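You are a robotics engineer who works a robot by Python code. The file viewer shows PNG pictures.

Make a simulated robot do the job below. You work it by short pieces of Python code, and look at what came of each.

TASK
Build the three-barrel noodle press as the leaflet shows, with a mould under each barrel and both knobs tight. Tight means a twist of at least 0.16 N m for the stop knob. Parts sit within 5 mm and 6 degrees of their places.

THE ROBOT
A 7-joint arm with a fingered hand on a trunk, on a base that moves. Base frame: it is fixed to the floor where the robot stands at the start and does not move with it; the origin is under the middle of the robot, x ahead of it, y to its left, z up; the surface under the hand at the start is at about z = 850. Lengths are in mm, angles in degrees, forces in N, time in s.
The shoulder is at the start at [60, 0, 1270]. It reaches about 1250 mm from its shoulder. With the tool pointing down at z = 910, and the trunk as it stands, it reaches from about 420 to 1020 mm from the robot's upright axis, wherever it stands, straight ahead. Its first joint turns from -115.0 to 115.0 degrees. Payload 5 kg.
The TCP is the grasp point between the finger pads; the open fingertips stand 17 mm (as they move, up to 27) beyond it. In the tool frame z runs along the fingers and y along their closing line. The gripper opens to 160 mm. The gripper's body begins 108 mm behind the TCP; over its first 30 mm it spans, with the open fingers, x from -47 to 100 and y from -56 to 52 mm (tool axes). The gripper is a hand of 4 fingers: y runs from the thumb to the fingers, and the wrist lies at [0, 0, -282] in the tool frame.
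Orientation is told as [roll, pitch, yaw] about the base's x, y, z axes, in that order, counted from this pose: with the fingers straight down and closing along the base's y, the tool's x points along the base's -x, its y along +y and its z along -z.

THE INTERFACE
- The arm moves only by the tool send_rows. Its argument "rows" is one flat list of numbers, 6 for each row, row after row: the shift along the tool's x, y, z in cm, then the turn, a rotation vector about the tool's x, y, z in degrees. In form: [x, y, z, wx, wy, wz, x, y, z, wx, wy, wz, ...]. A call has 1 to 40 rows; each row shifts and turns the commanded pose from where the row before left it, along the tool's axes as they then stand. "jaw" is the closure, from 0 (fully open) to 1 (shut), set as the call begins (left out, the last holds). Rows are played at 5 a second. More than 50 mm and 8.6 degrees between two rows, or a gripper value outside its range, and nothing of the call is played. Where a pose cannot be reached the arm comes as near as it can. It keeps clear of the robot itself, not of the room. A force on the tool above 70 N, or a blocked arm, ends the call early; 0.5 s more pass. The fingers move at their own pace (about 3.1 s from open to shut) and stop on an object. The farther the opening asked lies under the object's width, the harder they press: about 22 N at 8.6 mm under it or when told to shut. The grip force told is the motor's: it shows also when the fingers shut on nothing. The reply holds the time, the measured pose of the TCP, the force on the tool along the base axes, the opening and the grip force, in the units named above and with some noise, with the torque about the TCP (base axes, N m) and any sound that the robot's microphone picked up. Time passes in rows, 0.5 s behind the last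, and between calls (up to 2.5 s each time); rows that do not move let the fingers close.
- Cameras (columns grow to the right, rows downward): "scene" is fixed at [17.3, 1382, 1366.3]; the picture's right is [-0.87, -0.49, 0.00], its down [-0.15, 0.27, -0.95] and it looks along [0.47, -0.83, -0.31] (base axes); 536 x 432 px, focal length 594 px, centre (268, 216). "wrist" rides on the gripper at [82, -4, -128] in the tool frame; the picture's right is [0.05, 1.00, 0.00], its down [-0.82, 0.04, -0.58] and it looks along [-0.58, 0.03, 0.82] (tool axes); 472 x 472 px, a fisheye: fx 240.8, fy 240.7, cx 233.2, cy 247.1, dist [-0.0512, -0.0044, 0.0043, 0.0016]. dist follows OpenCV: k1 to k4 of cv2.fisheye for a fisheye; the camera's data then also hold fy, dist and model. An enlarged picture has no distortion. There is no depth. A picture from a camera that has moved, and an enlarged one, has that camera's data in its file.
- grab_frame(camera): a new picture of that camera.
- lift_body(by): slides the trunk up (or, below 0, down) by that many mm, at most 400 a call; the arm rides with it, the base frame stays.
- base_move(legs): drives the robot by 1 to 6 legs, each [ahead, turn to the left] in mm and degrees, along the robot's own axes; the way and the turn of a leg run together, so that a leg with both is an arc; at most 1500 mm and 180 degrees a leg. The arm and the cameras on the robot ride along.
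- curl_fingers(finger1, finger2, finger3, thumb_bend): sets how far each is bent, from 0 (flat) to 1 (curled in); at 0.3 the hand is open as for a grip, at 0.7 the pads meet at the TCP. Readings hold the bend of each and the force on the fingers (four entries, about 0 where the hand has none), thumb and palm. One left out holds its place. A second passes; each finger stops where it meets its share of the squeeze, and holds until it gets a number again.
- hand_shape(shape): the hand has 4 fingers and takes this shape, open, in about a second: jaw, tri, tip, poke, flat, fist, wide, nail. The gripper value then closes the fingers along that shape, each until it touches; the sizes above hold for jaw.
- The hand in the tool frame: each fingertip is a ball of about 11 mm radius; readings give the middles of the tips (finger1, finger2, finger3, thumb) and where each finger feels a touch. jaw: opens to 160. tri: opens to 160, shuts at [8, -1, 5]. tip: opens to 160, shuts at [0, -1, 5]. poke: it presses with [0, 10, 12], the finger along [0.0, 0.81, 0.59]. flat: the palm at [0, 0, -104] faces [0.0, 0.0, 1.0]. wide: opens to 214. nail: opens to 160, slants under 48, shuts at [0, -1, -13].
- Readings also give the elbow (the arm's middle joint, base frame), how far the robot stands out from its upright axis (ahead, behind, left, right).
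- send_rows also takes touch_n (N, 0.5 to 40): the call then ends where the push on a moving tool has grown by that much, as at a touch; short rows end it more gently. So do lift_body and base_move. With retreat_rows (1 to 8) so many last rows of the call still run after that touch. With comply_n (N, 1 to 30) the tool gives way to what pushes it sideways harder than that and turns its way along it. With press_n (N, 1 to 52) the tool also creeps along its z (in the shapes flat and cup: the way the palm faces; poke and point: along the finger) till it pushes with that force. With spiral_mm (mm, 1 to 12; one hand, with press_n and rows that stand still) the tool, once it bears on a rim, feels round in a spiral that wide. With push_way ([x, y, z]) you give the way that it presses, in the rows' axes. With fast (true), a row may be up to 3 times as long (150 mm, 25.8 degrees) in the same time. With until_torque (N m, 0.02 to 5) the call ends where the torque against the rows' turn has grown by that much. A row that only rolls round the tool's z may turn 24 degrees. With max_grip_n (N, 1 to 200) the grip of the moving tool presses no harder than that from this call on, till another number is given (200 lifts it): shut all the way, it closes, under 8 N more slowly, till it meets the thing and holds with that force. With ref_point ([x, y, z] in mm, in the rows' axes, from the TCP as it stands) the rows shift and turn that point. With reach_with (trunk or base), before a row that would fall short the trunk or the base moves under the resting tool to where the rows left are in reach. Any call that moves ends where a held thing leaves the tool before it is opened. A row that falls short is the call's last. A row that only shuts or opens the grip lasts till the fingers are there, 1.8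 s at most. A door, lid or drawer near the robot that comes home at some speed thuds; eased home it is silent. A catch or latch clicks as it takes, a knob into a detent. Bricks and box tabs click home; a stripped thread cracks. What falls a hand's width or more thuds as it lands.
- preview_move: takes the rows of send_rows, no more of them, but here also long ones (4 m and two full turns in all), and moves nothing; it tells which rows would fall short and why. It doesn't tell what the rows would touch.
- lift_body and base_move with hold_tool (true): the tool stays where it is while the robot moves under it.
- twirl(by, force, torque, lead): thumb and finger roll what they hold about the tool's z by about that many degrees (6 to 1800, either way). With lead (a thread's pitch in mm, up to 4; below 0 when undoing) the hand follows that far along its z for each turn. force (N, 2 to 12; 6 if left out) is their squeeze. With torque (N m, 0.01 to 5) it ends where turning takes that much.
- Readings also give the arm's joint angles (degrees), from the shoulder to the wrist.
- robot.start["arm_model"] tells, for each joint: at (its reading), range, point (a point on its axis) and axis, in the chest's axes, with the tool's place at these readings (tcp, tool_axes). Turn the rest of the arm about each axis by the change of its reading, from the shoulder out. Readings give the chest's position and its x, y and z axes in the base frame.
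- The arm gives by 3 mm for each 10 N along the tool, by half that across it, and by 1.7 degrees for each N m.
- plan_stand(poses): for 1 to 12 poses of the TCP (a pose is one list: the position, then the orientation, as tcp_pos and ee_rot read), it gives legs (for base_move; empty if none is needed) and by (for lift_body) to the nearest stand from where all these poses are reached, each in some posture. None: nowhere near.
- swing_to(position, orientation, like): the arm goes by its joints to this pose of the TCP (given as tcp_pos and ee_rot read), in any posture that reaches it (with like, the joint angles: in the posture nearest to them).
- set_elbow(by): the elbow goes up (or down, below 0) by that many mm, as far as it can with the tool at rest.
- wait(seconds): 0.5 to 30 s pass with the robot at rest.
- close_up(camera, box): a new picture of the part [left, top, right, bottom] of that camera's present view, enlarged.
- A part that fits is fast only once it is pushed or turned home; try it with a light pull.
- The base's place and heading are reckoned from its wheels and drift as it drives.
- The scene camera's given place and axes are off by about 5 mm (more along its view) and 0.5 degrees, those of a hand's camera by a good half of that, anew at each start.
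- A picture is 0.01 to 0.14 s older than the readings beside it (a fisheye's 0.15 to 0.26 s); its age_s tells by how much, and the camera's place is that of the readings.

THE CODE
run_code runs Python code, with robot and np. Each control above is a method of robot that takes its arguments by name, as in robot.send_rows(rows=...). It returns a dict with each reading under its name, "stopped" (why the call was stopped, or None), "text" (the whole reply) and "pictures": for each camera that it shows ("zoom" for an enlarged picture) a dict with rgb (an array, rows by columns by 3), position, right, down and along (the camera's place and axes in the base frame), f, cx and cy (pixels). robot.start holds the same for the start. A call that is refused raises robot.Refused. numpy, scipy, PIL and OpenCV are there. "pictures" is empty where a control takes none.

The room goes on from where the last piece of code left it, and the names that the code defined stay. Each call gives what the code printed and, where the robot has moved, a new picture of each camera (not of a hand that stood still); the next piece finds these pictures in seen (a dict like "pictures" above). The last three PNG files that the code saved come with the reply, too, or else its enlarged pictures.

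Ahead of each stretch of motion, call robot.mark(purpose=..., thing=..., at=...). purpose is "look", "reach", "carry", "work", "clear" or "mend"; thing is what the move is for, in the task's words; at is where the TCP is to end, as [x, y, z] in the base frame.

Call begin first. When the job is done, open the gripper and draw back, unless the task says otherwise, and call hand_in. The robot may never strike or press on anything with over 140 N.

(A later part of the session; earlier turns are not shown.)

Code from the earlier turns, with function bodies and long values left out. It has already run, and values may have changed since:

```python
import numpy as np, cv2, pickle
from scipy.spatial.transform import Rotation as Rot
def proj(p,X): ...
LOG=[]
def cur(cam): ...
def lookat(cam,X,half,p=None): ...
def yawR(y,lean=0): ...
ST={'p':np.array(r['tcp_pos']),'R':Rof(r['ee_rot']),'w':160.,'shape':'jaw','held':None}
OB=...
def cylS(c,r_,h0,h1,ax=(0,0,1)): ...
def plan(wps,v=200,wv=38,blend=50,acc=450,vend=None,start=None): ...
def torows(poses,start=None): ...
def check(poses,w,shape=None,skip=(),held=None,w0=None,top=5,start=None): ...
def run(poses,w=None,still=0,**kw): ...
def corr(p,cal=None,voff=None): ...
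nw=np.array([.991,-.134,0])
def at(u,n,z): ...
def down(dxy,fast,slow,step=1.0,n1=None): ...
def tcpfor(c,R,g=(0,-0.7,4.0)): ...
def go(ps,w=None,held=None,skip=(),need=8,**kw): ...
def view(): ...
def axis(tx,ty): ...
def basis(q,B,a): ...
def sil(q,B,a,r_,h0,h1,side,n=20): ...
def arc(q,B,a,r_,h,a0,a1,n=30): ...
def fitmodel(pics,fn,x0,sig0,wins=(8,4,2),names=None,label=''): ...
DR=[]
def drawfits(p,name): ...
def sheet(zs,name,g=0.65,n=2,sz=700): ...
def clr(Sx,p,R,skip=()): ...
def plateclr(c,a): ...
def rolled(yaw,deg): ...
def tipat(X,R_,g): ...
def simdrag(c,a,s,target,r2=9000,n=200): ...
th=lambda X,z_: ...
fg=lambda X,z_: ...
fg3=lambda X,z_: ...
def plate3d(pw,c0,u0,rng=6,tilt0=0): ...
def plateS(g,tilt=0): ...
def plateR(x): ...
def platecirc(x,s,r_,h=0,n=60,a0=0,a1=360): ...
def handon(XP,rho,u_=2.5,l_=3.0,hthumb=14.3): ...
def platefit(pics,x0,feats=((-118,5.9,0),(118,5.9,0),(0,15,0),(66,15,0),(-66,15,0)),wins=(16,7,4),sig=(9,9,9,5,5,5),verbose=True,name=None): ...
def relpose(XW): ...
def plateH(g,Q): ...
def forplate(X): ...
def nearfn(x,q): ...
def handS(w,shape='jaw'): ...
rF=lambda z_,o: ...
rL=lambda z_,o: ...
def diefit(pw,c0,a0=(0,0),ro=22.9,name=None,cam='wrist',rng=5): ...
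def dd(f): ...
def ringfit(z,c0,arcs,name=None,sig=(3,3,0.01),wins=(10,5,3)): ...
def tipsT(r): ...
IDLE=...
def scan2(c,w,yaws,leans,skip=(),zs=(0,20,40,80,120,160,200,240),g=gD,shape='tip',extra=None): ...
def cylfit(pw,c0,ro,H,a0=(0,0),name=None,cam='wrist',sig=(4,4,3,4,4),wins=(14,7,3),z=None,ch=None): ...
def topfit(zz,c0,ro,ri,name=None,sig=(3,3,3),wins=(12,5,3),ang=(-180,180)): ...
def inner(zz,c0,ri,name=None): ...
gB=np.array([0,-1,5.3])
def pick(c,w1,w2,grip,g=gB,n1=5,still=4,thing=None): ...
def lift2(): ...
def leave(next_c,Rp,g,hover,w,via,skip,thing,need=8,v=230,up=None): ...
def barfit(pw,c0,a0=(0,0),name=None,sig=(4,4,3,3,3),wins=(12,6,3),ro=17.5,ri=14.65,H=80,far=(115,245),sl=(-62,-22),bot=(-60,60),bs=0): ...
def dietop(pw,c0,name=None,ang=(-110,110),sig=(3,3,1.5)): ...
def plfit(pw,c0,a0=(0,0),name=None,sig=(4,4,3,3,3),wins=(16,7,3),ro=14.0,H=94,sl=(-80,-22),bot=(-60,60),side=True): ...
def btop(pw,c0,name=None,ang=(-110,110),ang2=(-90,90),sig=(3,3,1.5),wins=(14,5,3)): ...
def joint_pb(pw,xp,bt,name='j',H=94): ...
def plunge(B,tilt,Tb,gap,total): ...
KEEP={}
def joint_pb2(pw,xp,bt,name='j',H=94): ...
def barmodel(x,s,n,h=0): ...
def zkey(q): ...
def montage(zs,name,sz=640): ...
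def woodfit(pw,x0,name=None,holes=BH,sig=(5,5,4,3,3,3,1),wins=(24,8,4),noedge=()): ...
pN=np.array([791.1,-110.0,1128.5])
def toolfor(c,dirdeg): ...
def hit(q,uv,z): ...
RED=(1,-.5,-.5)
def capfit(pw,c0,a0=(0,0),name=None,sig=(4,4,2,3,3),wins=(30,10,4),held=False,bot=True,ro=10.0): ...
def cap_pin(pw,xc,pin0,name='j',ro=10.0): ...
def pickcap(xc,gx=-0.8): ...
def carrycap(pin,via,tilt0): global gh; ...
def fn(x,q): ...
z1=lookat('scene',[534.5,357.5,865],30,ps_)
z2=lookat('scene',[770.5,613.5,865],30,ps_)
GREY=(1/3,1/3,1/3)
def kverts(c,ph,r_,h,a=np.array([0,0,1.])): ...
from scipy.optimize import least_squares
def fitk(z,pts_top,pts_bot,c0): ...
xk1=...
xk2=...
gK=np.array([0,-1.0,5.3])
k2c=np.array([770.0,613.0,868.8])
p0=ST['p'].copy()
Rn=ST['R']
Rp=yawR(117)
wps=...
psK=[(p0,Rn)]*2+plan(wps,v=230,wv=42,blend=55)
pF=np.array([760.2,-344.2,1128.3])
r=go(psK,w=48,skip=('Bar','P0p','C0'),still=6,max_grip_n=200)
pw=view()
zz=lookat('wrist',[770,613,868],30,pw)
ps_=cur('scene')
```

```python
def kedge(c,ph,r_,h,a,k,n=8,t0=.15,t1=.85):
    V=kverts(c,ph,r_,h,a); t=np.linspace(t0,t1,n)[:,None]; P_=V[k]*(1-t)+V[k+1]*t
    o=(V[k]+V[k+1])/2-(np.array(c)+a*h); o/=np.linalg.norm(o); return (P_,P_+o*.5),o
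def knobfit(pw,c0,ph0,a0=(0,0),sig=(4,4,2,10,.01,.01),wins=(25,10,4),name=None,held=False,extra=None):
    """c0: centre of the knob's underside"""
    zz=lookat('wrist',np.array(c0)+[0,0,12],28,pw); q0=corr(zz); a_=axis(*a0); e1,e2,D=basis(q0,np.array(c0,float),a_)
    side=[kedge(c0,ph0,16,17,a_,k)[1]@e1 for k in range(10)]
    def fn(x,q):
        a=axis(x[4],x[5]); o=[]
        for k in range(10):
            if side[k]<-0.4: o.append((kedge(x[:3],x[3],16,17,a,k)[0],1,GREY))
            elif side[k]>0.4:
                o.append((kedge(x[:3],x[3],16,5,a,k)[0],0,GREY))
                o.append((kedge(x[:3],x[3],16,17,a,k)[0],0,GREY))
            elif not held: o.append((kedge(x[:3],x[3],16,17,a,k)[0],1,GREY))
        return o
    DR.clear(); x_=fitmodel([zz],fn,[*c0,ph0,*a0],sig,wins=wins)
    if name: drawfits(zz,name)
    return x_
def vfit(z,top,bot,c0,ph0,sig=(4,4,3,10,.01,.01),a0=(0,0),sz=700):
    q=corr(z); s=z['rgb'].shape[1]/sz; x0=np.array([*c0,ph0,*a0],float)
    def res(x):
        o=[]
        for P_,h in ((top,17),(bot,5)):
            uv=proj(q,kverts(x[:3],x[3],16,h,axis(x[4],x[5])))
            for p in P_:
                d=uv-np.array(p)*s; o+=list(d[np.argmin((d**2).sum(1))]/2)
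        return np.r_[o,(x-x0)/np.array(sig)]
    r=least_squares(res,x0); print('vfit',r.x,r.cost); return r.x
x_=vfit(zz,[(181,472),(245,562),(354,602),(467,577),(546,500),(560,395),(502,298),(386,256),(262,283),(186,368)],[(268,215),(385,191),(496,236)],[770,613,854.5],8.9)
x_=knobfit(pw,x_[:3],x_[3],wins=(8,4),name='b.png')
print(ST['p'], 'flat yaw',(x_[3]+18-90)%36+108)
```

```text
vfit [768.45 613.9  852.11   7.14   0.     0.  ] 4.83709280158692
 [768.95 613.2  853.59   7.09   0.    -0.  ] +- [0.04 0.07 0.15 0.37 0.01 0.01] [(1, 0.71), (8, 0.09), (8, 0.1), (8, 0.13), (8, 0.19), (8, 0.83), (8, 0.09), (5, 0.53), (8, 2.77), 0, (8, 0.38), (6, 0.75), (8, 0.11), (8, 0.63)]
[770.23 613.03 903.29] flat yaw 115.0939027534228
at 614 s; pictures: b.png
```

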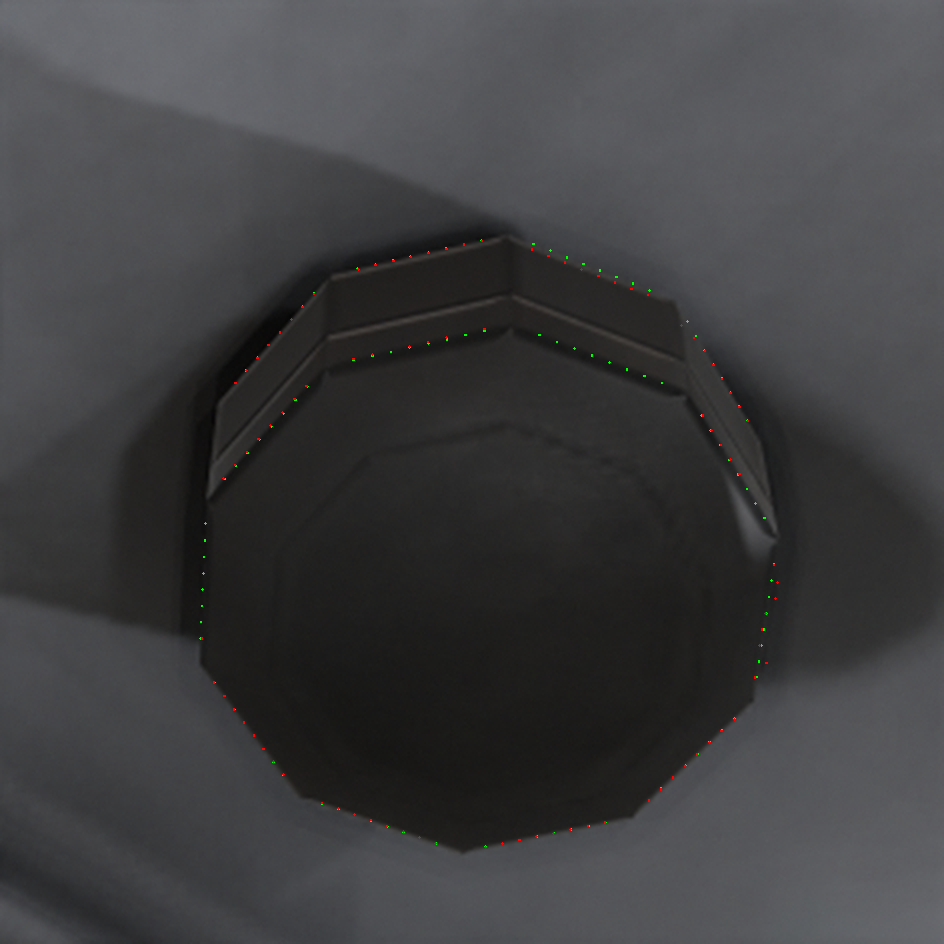

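```python
c=np.array([769.1,613.0,868.5]); Rk=yawR(115.1); pt=tcpfor(c,Rk,gK); p0=ST['p'].copy(); Ra=ST['R']
def blendto(pt,Rk,n,lead=0.6):
    p0=ST['p'].copy(); Ra=ST['R']; rv=Rot.from_matrix(Rk@Ra.T).as_rotvec(); out=[]
    for k in range(1,n+1):
        t=k/n; s=min(1,t/lead); tz=1-(1-t)**1.5
        out.append((np.r_[(p0+(pt-p0)*s)[:2],p0[2]+(pt[2]-p0[2])*tz],Rot.from_rotvec(rv*s).as_matrix()@Ra))
    return out
ps=blendto(pt,Rk,5); check(ps,42,skip=('floor',))
r=run(ps,w=42); assert not r['stopped'] and abs(r['contact_force'][2])<3
r=run([],w=18,still=4,max_grip_n=10); print(r['fingertips'])
pw=view(); zz=lookat('wrist',c,30,pw); ps_=cur('scene')
sheet([zz,lookat('scene',c+[0,0,5],40,ps_)],'a.png')
```

```text
5 rows; clearance [('k2', (3.0, 3)), ('rimL', (12.0, 4)), ('stick1', (66.8, 4)), ('rimF', (94.5, 4)), ('rimB', (126.1, 4))]
t 614.9 tcp [769.0, 611.8, 875.0] [0.2, -0.3, 115.2] F [0.9, 0.4, 0.2] T [-0.01, -0.01, -0.03] w 41.9 grip 0.1 [0.0, 0.0, 0.0, 0.0, 0.0, 0.0] 
   dev [ 0.81 -0.78  1.2   0.19  0.31  0.1 ] est [768.38 612.39 874.17]
    ['stops so far: 1, the hardest at 72 N']
t 616.8 tcp [769.0, 611.7, 874.9] [0.2, -0.3, 115.2] F [0.14, 0.02, -0.12] T [0.02, 0.04, 0.0] w 28.0 grip 10.0 [0.0, 9.1, 0.0, 0.0, 9.1, 0.1] 
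   dev [ 0.62 -0.69  0.73  0.14  0.23  0.08] est [768.4  612.37 874.2 ]
    ['touch: [-, [0.2, 14.6, 6.0], -, [0.1, -16.4, 3.9]]', 'stops so far: 1, the hardest at 72 N']
[[30.0, 102.0, 1.8], [0.3, 22.8, 6.0], [-29.3, 99.4, 3.3], [-0.3, -26.7, 3.9]]
at 617 s; pictures: scene, wrist, a.png
```

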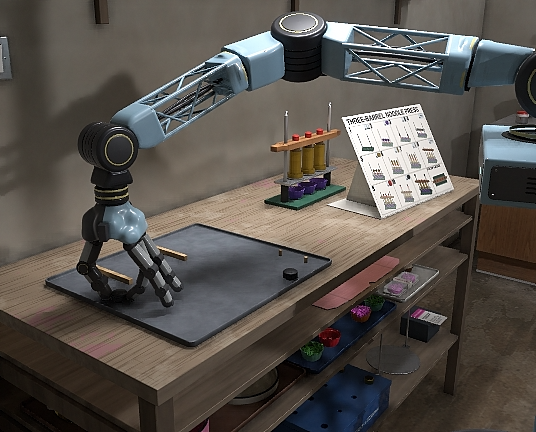

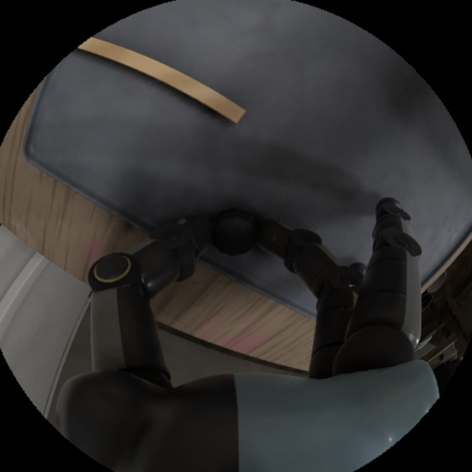

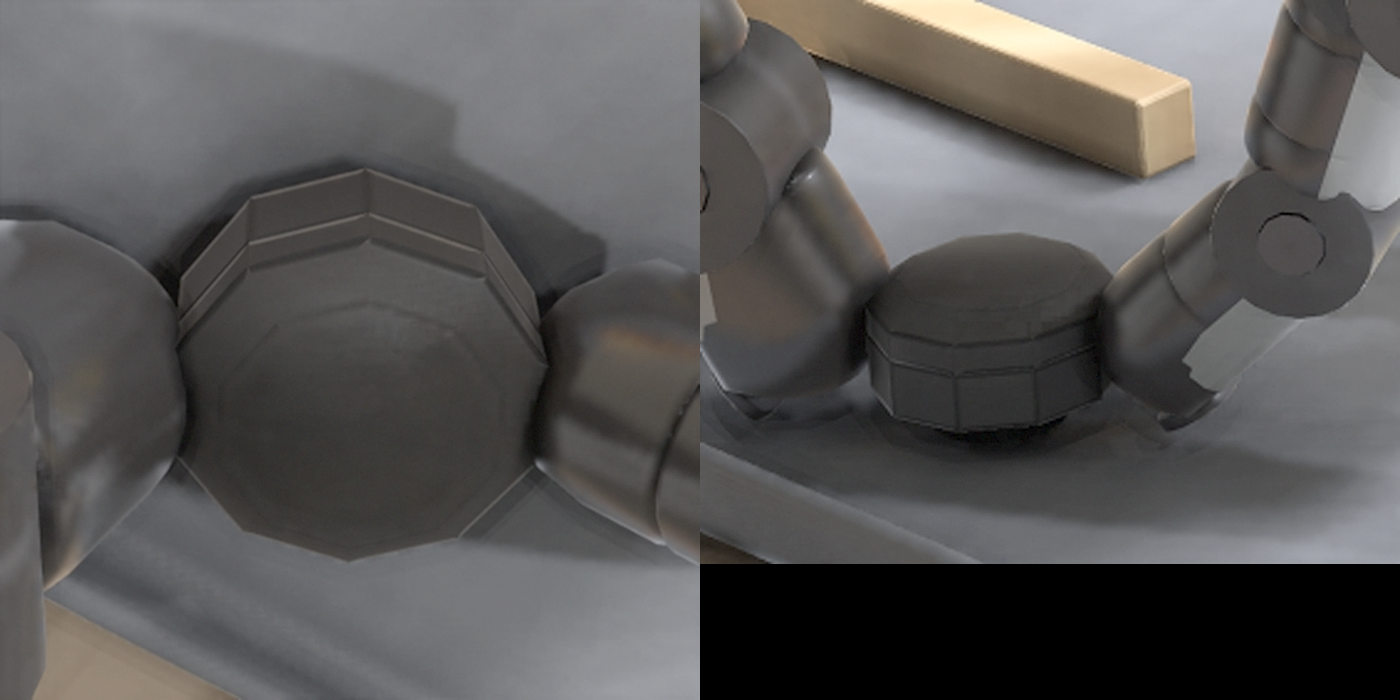

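```python
x_=vfit(zz,[(178,456),(242,531),(348,562),(460,539),(535,465),(546,368),(486,281),(371,243),(250,271)],[(251,198),(367,169),(479,207)],[769,613,854],7)
x_=knobfit(pw,x_[:3],x_[3],wins=(8,4),held=True,sig=(4,4,2,10,2,2))
print('in tool',ST['R'].T@(x_[:3]-ST['p']))
KEEP['kn2']=(pw,zz,x_.copy(),ST['p'].copy(),ST['R'].copy())
OB.pop('k2',None)
bK=np.array([0,-0.9,19.8])
Rq=yawR(80); Rn=ST['R']; p0=ST['p'].copy()
hov=tcpfor(pF+[0,0,36],Rq,bK)
wps=[(p0+[0,0,90],Rn),(np.array([800,150,1180.]),yawR(95)),(hov+[0,0,0],Rq)]
l2=lift2(); ps=l2+plan(wps,v=230,blend=90,start=l2[-1])
Hk=np.vstack([IDLE,cylS([0,-.9,0],16,0,15),cylS([0,-.9,0],8,15,20)])
robot.mark(purpose='carry',thing='stop knob',at=tcpfor(pF,Rq,bK).tolist())
r=go(ps,held=Hk,skip=('rimL',),still=7)
pw=view(); ps_=cur('scene')
zz=lookat('wrist',pF+[0,0,30],40,pw); zs=lookat('scene',pF+[0,0,25],45,ps_)
sheet([zz,zs],'a.png'); print(r['fingertips'])
```

```text
vfit [768.99 613.8  853.31   7.26  -0.     0.  ] 4.519720898143596
 [769.53 612.87 854.21   7.29  -0.05   1.84] +- [0.08 0.11 0.17 0.4  0.23 0.18] [(8, 1.51), (8, 0.53), (8, 0.34), (8, 1.06), (8, 0.21), (5, 0.33), (8, 0.51), (8, 0.21), (8, 0.09), (8, 3.08), (8, 0.18), (8, 0.29)]
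in tool [ 0.49 -1.06 19.73]
28 rows; clearance [('postN', (30.2, 21)), ('postF', (32.0, 26)), ('leaf', (57.4, 22)), ('stick1', (60.4, 0)), ('rimF', (95.1, 0))]
wrist high: max z 1466, max n 799
t 623.9 tcp [759.7, -345.5, 1182.2] [0.0, 0.2, 80.0] F [-0.1, 0.0, -0.21] T [0.02, 0.03, -0.01] w 28.0 grip 9.7 [0.0, 8.6, 0.0, 0.1, 8.6, 0.1] 
   dev [ 0.39 -1.46 -1.9  -0.2   0.03  0.  ] est [ 759.55 -344.75 1183.08]
    ['touch: [-, [0.1, 15.2, 5.8], -, [-0.6, -17.6, 4.0]]', 'stops so far: 1, the hardest at 72 N']
[[30.1, 107.0, -0.7], [0.3, 22.8, 6.0], [-29.8, 94.3, 5.3], [-0.3, -26.7, 3.9]]
at 624 s; pictures: scene, wrist, a.png
```

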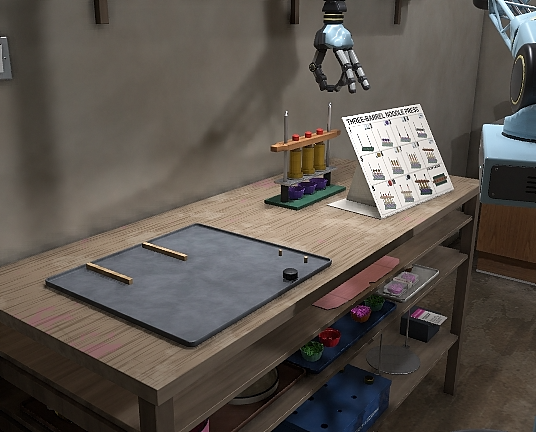

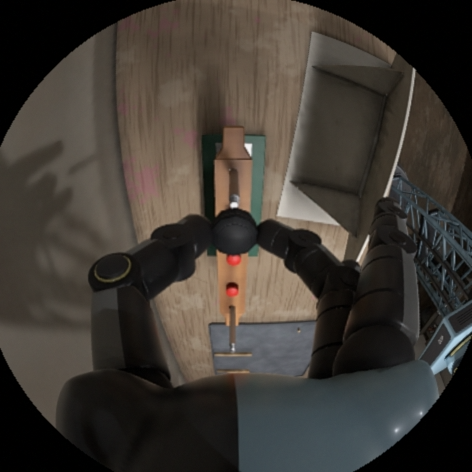

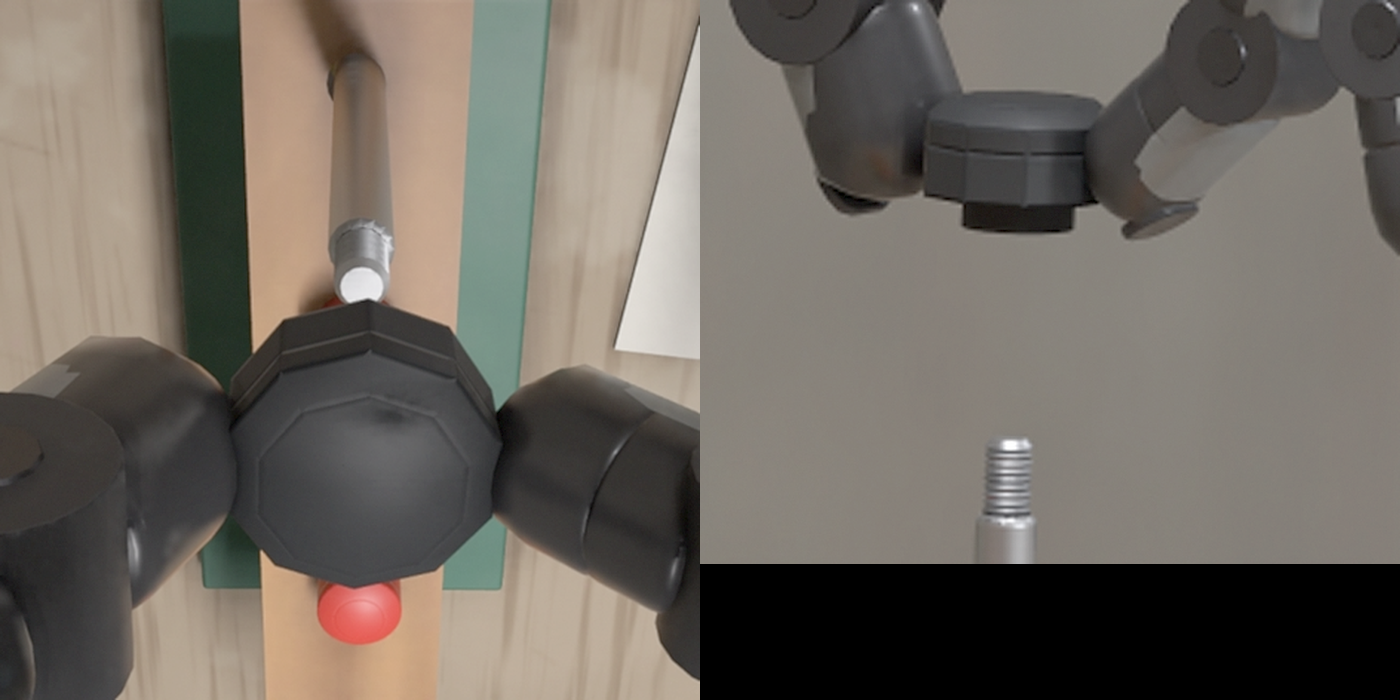

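```python
UPZ=np.array([0,0,1.])
def knob_post(pw,ps_,c0,ph0,P0,tag='',wins=(10,5,3),post_w=True):
    c0=np.array(c0,float); P0=np.array(P0,float)
    zw=lookat('wrist',c0+[0,0,2],32,pw); zs=lookat('scene',(c0+P0)/2+[0,0,0],max(32,(c0[2]-P0[2])/2+26),ps_)
    qw,qs=corr(zw),corr(zs)
    sw=[kedge(c0,ph0,16,17,UPZ,k)[1]@basis(qw,c0,UPZ)[0] for k in range(10)]
    ss=[kedge(c0,ph0,16,17,UPZ,k)[1]@basis(qs,c0,UPZ)[0] for k in range(10)]
    def fn(x,q):
        a=axis(x[4],x[5]); o=[]; c=x[:3].copy(); P=x[6:9].copy()
        if q['position'][1]<1000:
            for k in range(10):
                if sw[k]<-0.4: o.append((kedge(c,x[3],16,17,a,k)[0],1,GREY))
                elif sw[k]>0.4: o.append((kedge(c,x[3],16,5,a,k)[0],1,GREY))
            if post_w:
                o.append((arc(q,P,UPZ,2.97,0,-110,110,24),-1,GREY))
            for s in(-1,1): o.append((sil(q,P,UPZ,4.9,-70,-25,s,12),0,RED))
        else:
            off=qs['right']*x[9]+qs['down']*x[10]; c+=off; P+=off
            for s in(-1,1):
                o.append((sil(q,c,a,8,0.8,3,s,8),1,GREY))
                o.append((sil(q,P,UPZ,4.9,-24,-15,s,10),0,GREY))
            o.append((arc(q,c,a,8,0,-55,55,16),1,GREY))
            for k in range(10):
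                if ss[k]>0.4: o.append((kedge(c,x[3],16,5,a,k)[0],0,GREY))
            t=arc(q,P,UPZ,2.97,0,135,225,8); o.append(((t[0],t[0]+[0,0,.5]),-1,GREY))
        return o
    return zw,zs,fn
c0=ST['p']+ST['R']@[0.3,-1,19.7]
x_=vfit(zz,[(233,496),(281,563),(357,589),(438,568),(492,507),(501,437),(455,377),(370,352),(282,371)],[(231,386),(284,320),(370,299),(448,325),(489,392)],c0,7.2-35.1,sig=(4,4,2,10,3,3))
print('in tool',ST['R'].T@(x_[:3]-ST['p']))
s=zz['rgb'].shape[1]/700; Pw=hit(corr(zz),np.array([362,285])*s,1128.3); print('post',Pw)
s=zs['rgb'].shape[1]/700; qs=corr(zs)
uvp=proj(qs,Pw); print(uvp/s, 'seen at',(309,439)); uvk=proj(qs,x_[:3]); print(uvk/s,'seen',(319,228)); D_=np.linalg.norm(Pw-qs['position']); print('mm/px',D_/qs['f']*s)
```

```text
vfit [ 761.05 -342.7  1159.37  -27.64   -1.22   -0.42] 16.058957310405724
in tool [-1.78 -1.18 22.83]
post [ 760.6  -343.55 1128.3 ]
[305.27 445.06] seen at (309, 439)
[308.18 248.29] seen (319, 228)
mm/px 0.163681461612653
at 624 s; pictures: none, as the robot has not moved
```

```python
P0=np.array([760.6,-343.5,1128.3]); ph0=-27.7
zw,zs,fn=knob_post(pw,ps_,c0,ph0,P0)
DR.clear(); xj=fitmodel([zw,zs],fn,[*c0,ph0,0,0,*P0,0.8,-0.8],[3,3,1.5,5,3,3,4,4,4,3,3],wins=(16,8,4,3))
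drawfits(zw,'b.png'); drawfits(zs,'c.png')
print('in tool',ST['R'].T@(xj[:3]-ST['p']),'post-knob',xj[6:9]-xj[:3], ST['R'].T@(xj[6:9]-xj[:3]),'tool axis',ST['R'][:,2])
```

```text
[ 760.59 -343.81 1161.95  -27.28    1.34   -2.24  760.77 -342.43 1126.53    1.37   -0.14] +- [0.07 0.16 0.2  0.59 0.34 0.46 0.04 0.11 0.22 0.1  0.22] [(2, 0.26), (7, 0.38), (8, 0.64), (8, 0.29), (8, 0.11), (8, 0.08), (8, 2.13), (8, 0.56), (24, 0.16), (12, 0.78), (9, 0.71), (1, 2.7), (9, 0.16), (8, 1.49), (5, 2.62), (16, 0.18), (8, 0.5), (8, 0.55), (8, 0.38), (4, 1.07), (8, 0.19)]
in tool [-0.61 -0.93 20.24] post-knob [  0.17   1.38 -35.43] [-1.45  0.05 35.43] tool axis [-0. -0. -1.]
at 624 s; pictures: b.png, c.png
```

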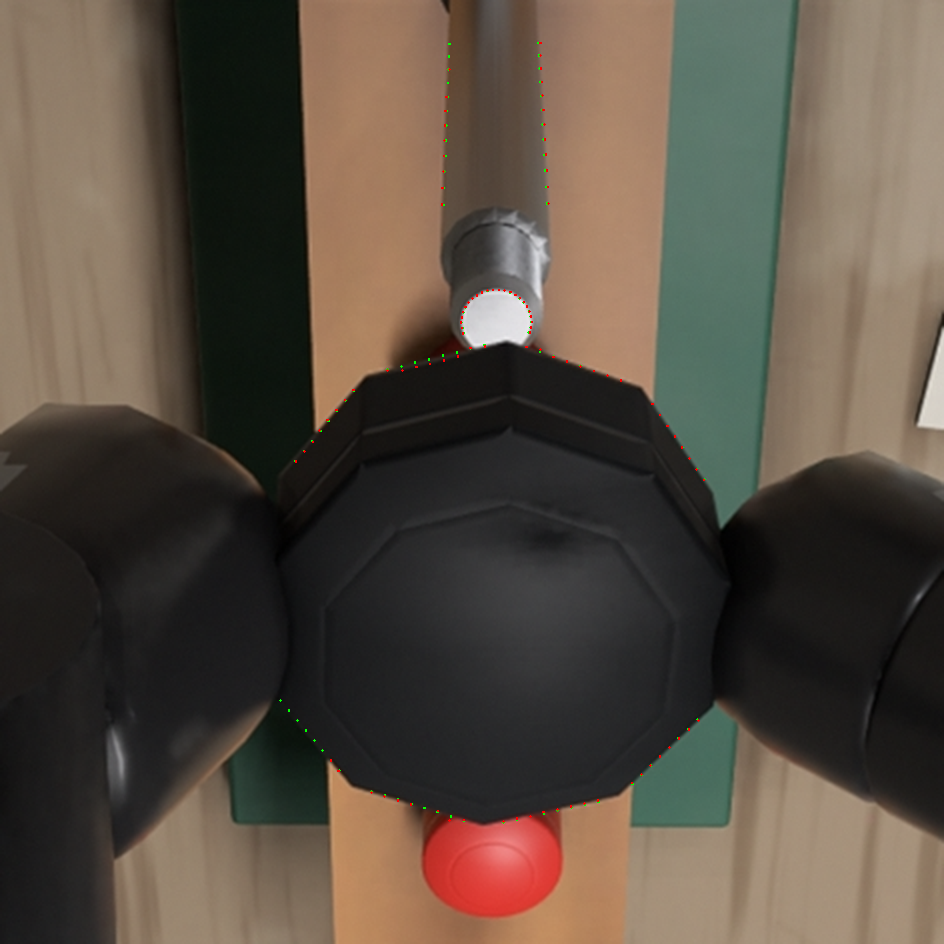

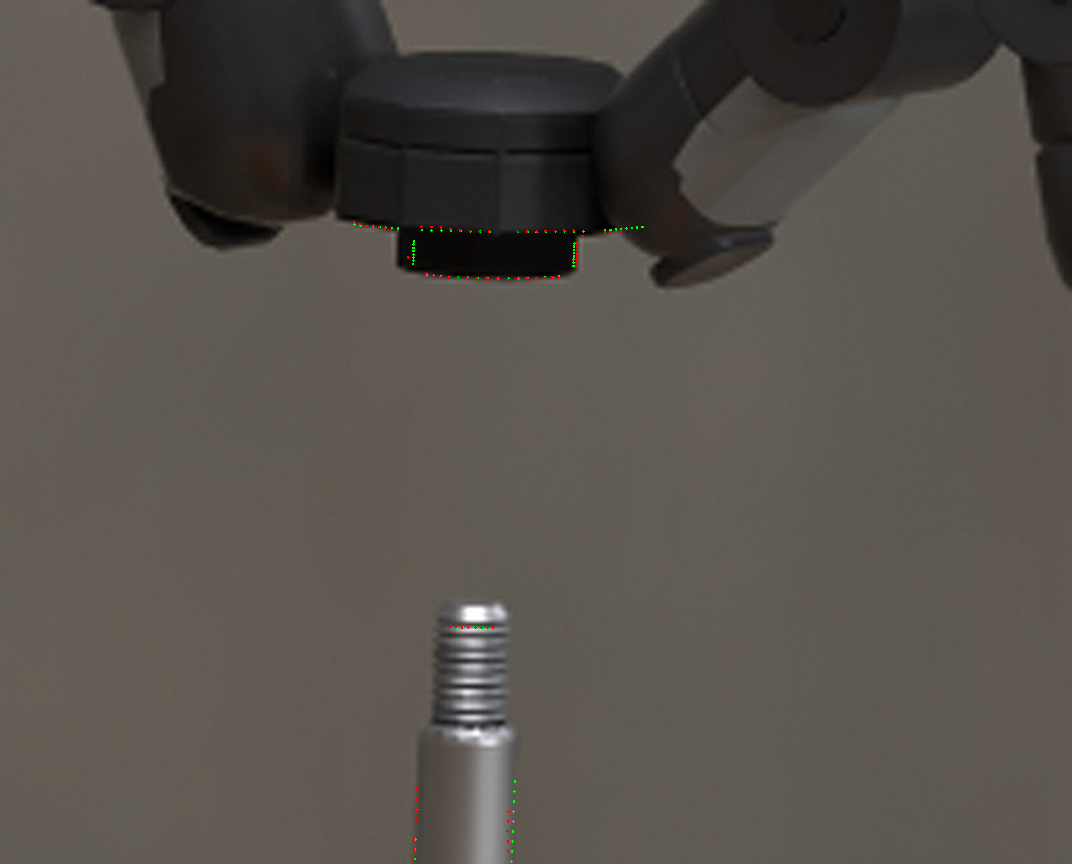

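```python
def knob_post(pw,ps_,c0,ph0,P0,post_w=True,rh=8.9):
    c0=np.array(c0,float); P0=np.array(P0,float)
    zw=lookat('wrist',c0+[0,0,2],32,pw); zs=lookat('scene',(c0+P0)/2+[0,0,0],max(32,(c0[2]-P0[2])/2+26),ps_)
    qw,qs=corr(zw),corr(zs)
    sw=[kedge(c0,ph0,16,17,UPZ,k)[1]@basis(qw,c0,UPZ)[0] for k in range(10)]
    ss=[kedge(c0,ph0,16,17,UPZ,k)[1]@basis(qs,c0,UPZ)[0] for k in range(10)]
    def fn(x,q):
        a=axis(x[4],x[5]); o=[]; c=x[:3].copy(); P=x[6:9].copy()
        if q['position'][1]<1000:
            for k in range(10):
                if sw[k]<-0.4: o.append((kedge(c,x[3],16,17,a,k)[0],1,GREY))
                elif sw[k]>0.4: o.append((kedge(c,x[3],16,5,a,k)[0],1,GREY))
            if post_w: o.append((arc(q,P,UPZ,2.97,0,-110,110,24),-1,GREY))
            for s in(-1,1): o.append((sil(q,P,UPZ,4.9,-50,-22,s,12),1,RED))
        else:
            off=qs['right']*x[9]+qs['down']*x[10]; c+=off; P+=off
            for s in(-1,1):
                o.append((sil(q,c,a,rh,0.8,3,s,8),1,GREY))
                o.append((sil(q,P,UPZ,4.9,-24,-15,s,10),0,GREY))
            o.append((arc(q,c,a,rh,0,-55,55,16),1,GREY))
            for k in range(10):
                if ss[k]>0.4: o.append((kedge(c,x[3],16,5,a,k)[0],0,GREY))
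            t=arc(q,P,UPZ,2.97,0,135,225,8); o.append(((t[0],t[0]+[0,0,.5]),-1,GREY))
        return o
    return zw,zs,fn
zw,zs,fn=knob_post(pw,ps_,c0,ph0,P0); qs=corr(zs); qw=corr(zw)
cc=np.array([760.6,-343.8,1162.0])
for zz_ in (1128.3,1129.5,1131): 
    Pw=hit(qw,(497,322),zz_); print(zz_,Pw,proj(qs,Pw)-proj(qs,cc),'seen',(473-487.5,605.6-269.5))
print(proj(qs,cc),zw['rgb'].shape,zs['rgb'].shape)
```

```text
1128.3 [ 718.69 -305.   1128.3 ] [110.69 206.43] seen (-14.5, 336.1)
1129.5 [ 718.89 -305.82 1129.5 ] [111.59 199.71] seen (-14.5, 336.1)
1131 [ 719.16 -306.83 1131.  ] [112.72 191.31] seen (-14.5, 336.1)
[239.66 136.92] (472, 472, 3) (432, 536, 3)
at 624 s; pictures: 1217_zoom.png, 1218_zoom.png
```

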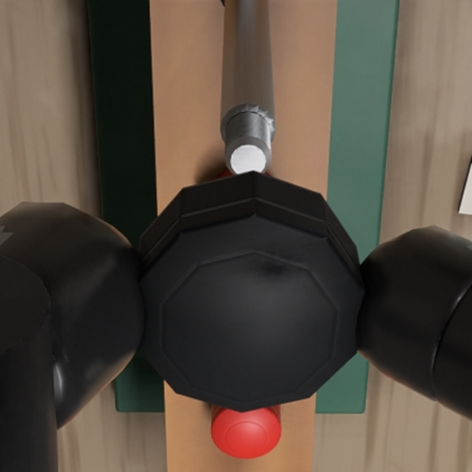

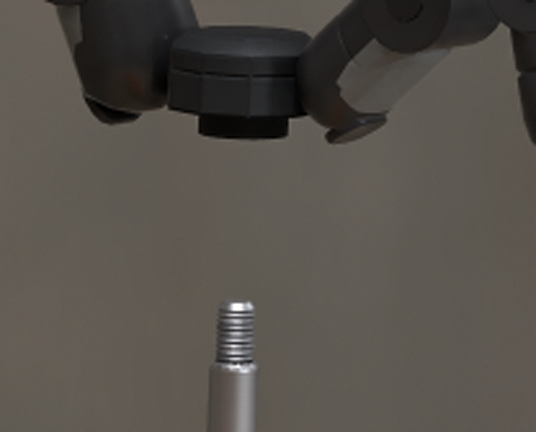

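```python
for zz_ in (1127,1128.3,1129.5,1131): 
    Pw=hit(qw,(497/2,322/2),zz_); print(zz_,Pw,proj(qs,Pw)-proj(qs,cc),'seen',((473-487.5)/2,(605.6-269.5)/2))
mmpx=np.linalg.norm(cc-qs['position'])/qs['f']; o_=(np.array([487.5,269.5])/2-proj(qs,cc))*mmpx; print(o_,mmpx)
Pw=hit(qw,(497/2,322/2),1129)
DR.clear(); xj=fitmodel([zw,zs],fn,[*cc,ph0,0,0,*Pw,*o_],[3,3,1.5,5,3,3,4,4,4,3,3],wins=(5,4,3))
drawfits(zw,'b.png'); drawfits(zs,'c.png')
print('in tool',ST['R'].T@(xj[:3]-ST['p']),'post-knob',xj[6:9]-xj[:3], ST['R'].T@(xj[6:9]-xj[:3]),'tool axis',ST['R'][:,2])
```

```text
1127 [ 760.68 -342.63 1127.  ] [ -9.54 176.76] seen (-7.25, 168.05)
1128.3 [ 760.61 -343.24 1128.3 ] [ -7.75 169.94] seen (-7.25, 168.05)
1129.5 [ 760.55 -343.8  1129.5 ] [ -6.1  163.64] seen (-7.25, 168.05)
1131 [ 760.47 -344.51 1131.  ] [ -4.03 155.77] seen (-7.25, 168.05)
[ 0.84 -0.45] 0.20598104896100264
 [ 760.76 -343.74 1161.87  -27.57    0.43   -2.31  760.66 -343.27 1128.33    0.83   -0.33] +- [0.06 0.16 0.2  0.59 0.33 0.47 0.03 0.11 0.22 0.08 0.21] [(2, 0.33), (8, 0.23), (8, 0.53), (8, 0.35), (8, 0.08), (8, 0.08), (8, 2.0), (8, 0.55), (24, 0.08), (12, 0.46), (12, 0.39), (8, 0.41), (10, 0.32), (8, 0.39), (9, 2.26), (16, 0.23), (8, 0.86), (8, 0.58), (8, 0.46), (5, 0.85), (8, 0.28)]
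in tool [-0.7  -1.08 20.32] post-knob [ -0.1    0.48 -33.54] [-0.51  0.16 33.54] tool axis [-0. -0. -1.]
at 624 s; pictures: b.png, c.png
```

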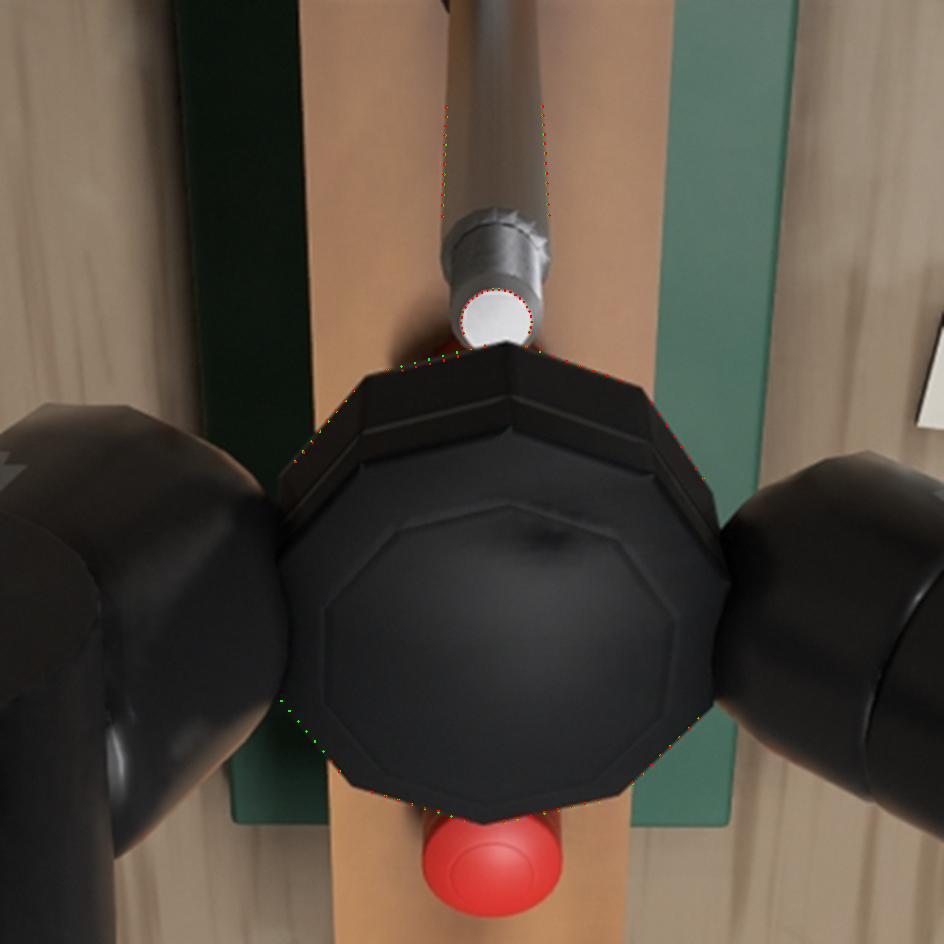

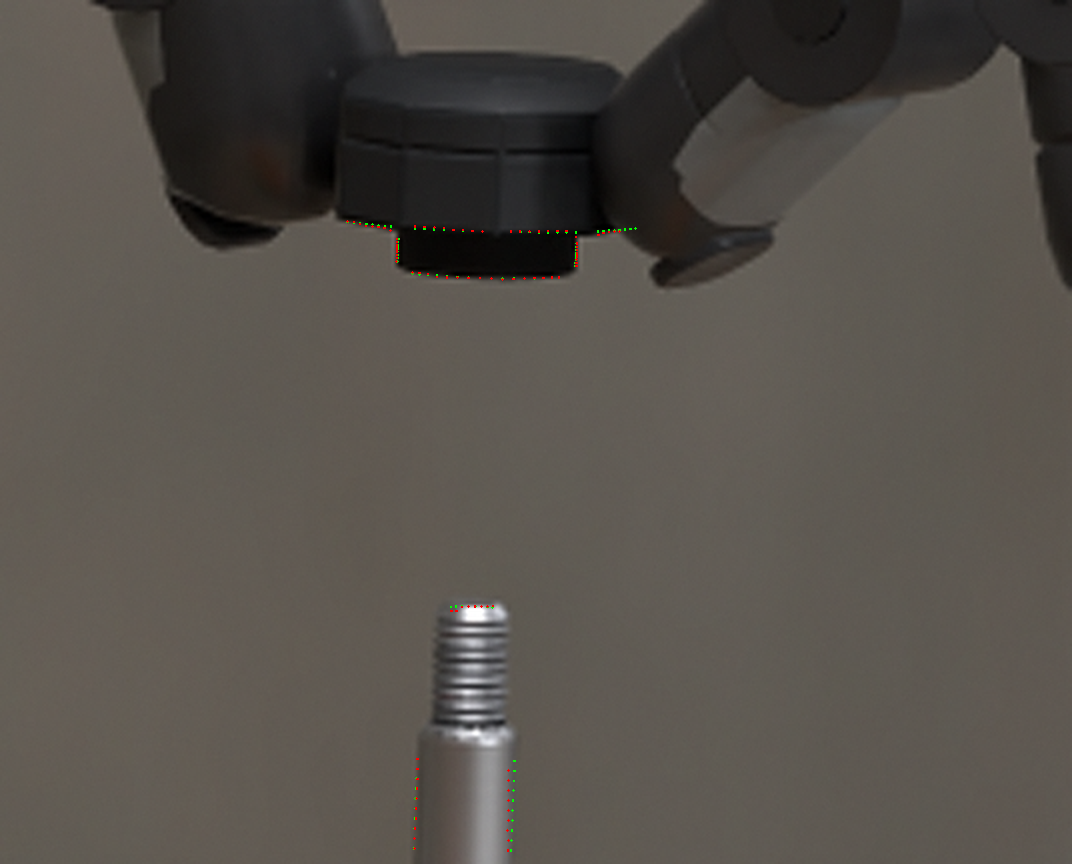

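```python
PF=xj[6:9].copy(); kb_tool=ST['R'].T@(xj[:3]+[0,-.1,0]-ST['p']); pH=ST['p'].copy()
ps=down([-0.1,0.55],31,14,step=1.0,n1=6)
r=run(ps,touch_n=2.5)
print(r['text'])
r2=robot.wait(seconds=0.5) if False else None
pw=view(); ps_=cur('scene')
sheet([lookat('wrist',PF+[0,0,10],30,pw),lookat('scene',PF+[0,0,0],30,ps_)],'a.png')
```

```text
t 627.9 tcp [759.2, -345.4, 1142.2] [0.0, 0.2, 80.0] F [1.6, -1.5, 0.3] T [-0.02, 0.01, 0.02] w 28.2 grip 10.0 [0.1, 8.7, 0.0, 0.0, 10.7, 0.1] STOP: stopped in row 17: the force on the tool changed by as much as was asked; the commanded po
   dev [-0.29 -1.74  5.   -0.1  -0.02  0.  ] est [ 759.4  -344.3  1142.21]
    ['touch: [-, [0.0, 14.0, 6.5], -, [-0.1, -17.6, 3.6]]', 'stops so far: 1, the hardest at 72 N']
t: 627.9
tcp_pos: [759.2, -345.4, 1142.2]
ee_rot: [0.0, 0.2, 80.0]
contact_force: [1.6, -1.5, 0.3]
torque: [-0.02, 0.01, 0.02]
gripper_width: 28.2
grasp_force: 10.0
shape: tip
bend: [0.16, 0.64, 0.27, 0.62]
finger forces: [0.1, 8.7, 0.0, 0.0, 10.7, 0.1]
fingertips: [[30.1, 107.0, -0.7], [-0.6, 22.7, 5.7], [-29.8, 94.3, 5.3], [-0.3, -26.7, 3.9]]
touch: [-, [0.0, 14.0, 6.5], -, [-0.1, -17.6, 3.6]]
joint angles: [81.0, 66.2, 74.8, 73.5, -62.9, 83.4, -171.4]
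elbow: [301.9, -290.6, 1456.6]
joints allow a turn about the tool's z of: [360.0, 0.0]
trunk travel left (down, up): [-622.0, 368.0]
robot x, y, heading: [47.9, 116.6, 10.7]
stands out: [696.0, 310.0, 350.0, 690.0]
chest position: [45.3, 115.0, 1266.0]
chest axes: [[0.9822, 0.1877, -0.0002], [-0.1877, 0.9822, 0.0004], [0.0003, -0.0003, 1.0]]
stops so far: 1, the hardest at 72 N
stopped in row 17: the force on the tool changed by as much as was asked; the commanded pose now lies on the row's line, as far along as the tool got
at 628 s; pictures: scene, wrist, a.png
```

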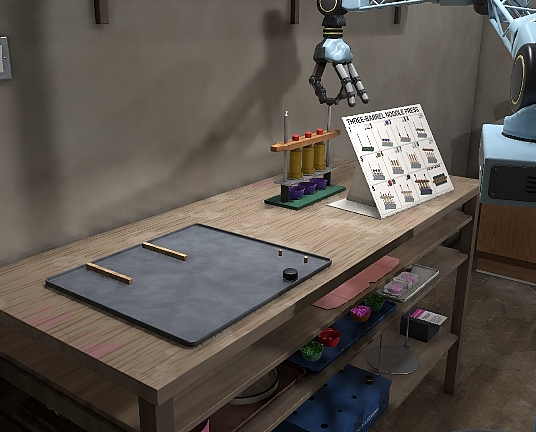

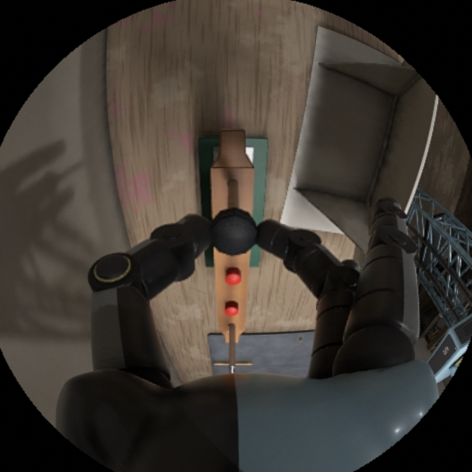

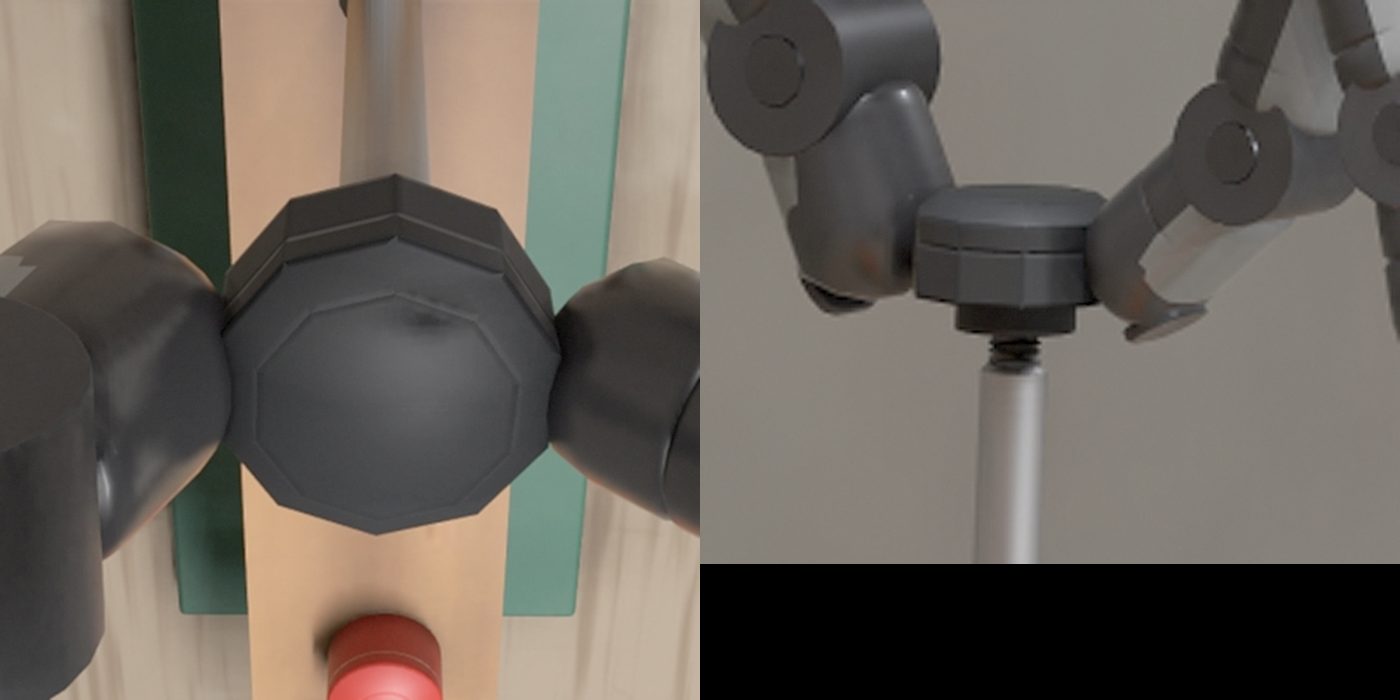

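```python
ps=down([0.3,-0.3],0.6,4.2,step=0.6,n1=1)
r=run(ps,touch_n=3.0,still=3)
pw=view(); ps_=cur('scene')
sheet([lookat('wrist',PF+[0,0,10],30,pw),lookat('scene',PF+[0,0,-3],22,ps_)],'a.png')
```

```text
t 629.7 tcp [759.2, -345.6, 1141.9] [0.0, 0.2, 80.0] F [0.9, 0.1, 1.9] T [0.03, 0.01, 0.0] w 28.3 grip 10.3 [0.1, 9.6, 0.0, 0.0, 9.8, 0.0] STOP: stopped in row 6: the force on the tool changed by as much as was asked; the commanded pos
   dev [-0.09 -1.6   4.51 -0.05 -0.01  0.01] est [ 759.08 -344.27 1141.66]
    ['touch: [-, [-0.4, 13.9, 6.0], -, [-0.2, -18.2, 4.0]]', 'stops so far: 1, the hardest at 72 N']
at 630 s; pictures: scene, wrist, a.png
```

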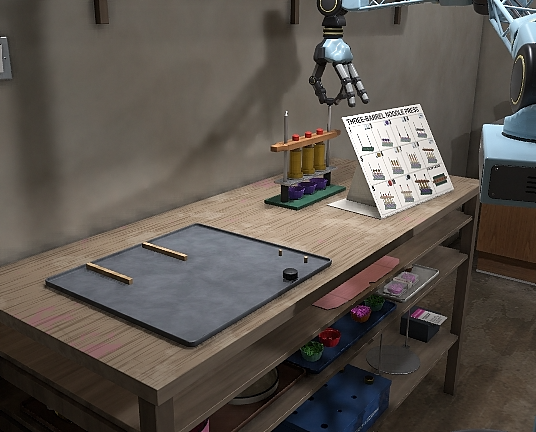

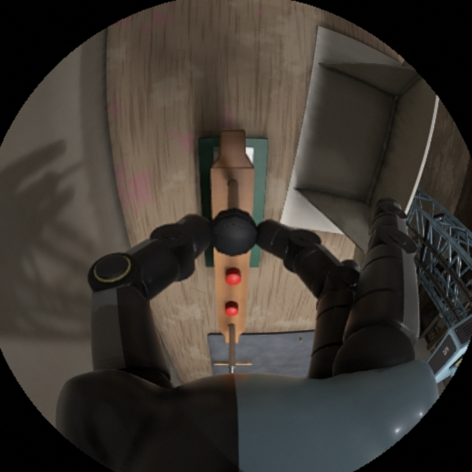

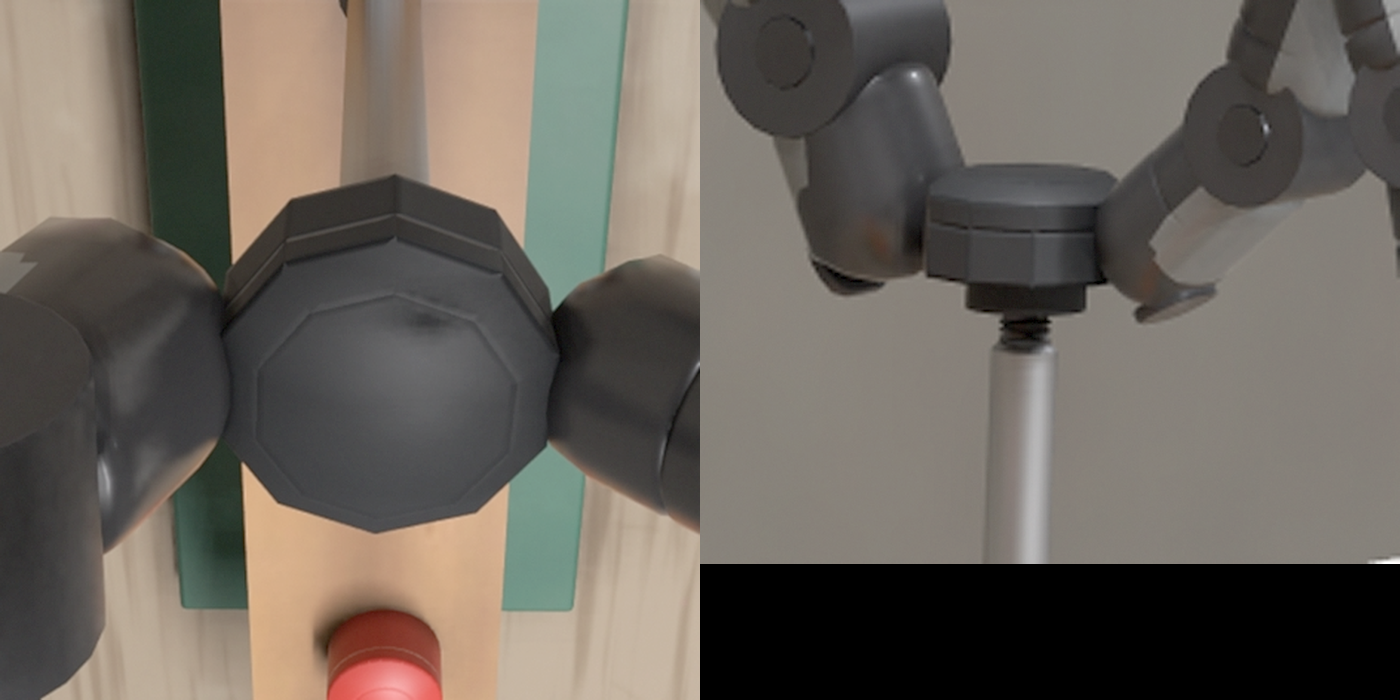

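```python
KEEP['kF0']=lookat('scene',PF+[0,0,-3],22,ps_)
robot.mark(purpose='work',thing='stop knob',at=(ST['p']-[0,0,6]).tolist())
pb=ST['p'].copy(); Rb=ST['R'].copy()
r=robot.twirl(by=720,force=8,torque=0.22,lead=1.25); print(r['text'])
LOG.append(r)
ps_=cur('scene'); pw=cur('wrist')
z_=lookat('scene',PF+[0,0,-3],22,ps_)
sheet([KEEP['kF0'],z_,lookat('wrist',PF+[0,0,10],30,pw)],'a.png')
```

```text
t: 671.8
tcp_pos: [761.2, -345.4, 1139.1]
ee_rot: [-0.3, -0.1, -100.8]
contact_force: [0.6, -0.9, 0.1]
mean force: [-0.17, 0.27, -0.37]
torque: [0.0, -0.02, 0.03]
gripper_width: 38.3
grasp_force: 0.0
shape: tip
bend: [0.02, 0.61, 0.01, 0.6]
finger forces: [0.0, 0.1, 0.0, 0.0, 0.0, 0.0]
fingertips: [[29.1, 123.8, -14.6], [0.1, 27.9, 5.8], [-30.5, 125.0, -14.8], [0.1, -30.7, 3.7]]
joint angles: [52.1, 44.8, 9.7, 72.9, -7.9, 63.2, -19.8]
elbow: [394.4, -122.4, 1589.4]
trunk travel left (down, up): [-621.0, 369.0]
robot x, y, heading: [47.9, 116.6, 10.7]
stands out: [761.0, 310.0, 350.0, 676.0]
chest position: [45.0, 114.4, 1267.6]
chest axes: [[0.9822, 0.1877, -0.0001], [-0.1877, 0.9822, 0.0002], [0.0001, -0.0002, 1.0]]
stops so far: 1, the hardest at 72 N
fingers rolled: 720.0
strokes: 5
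at 672 s; pictures: scene, wrist, a.png
```

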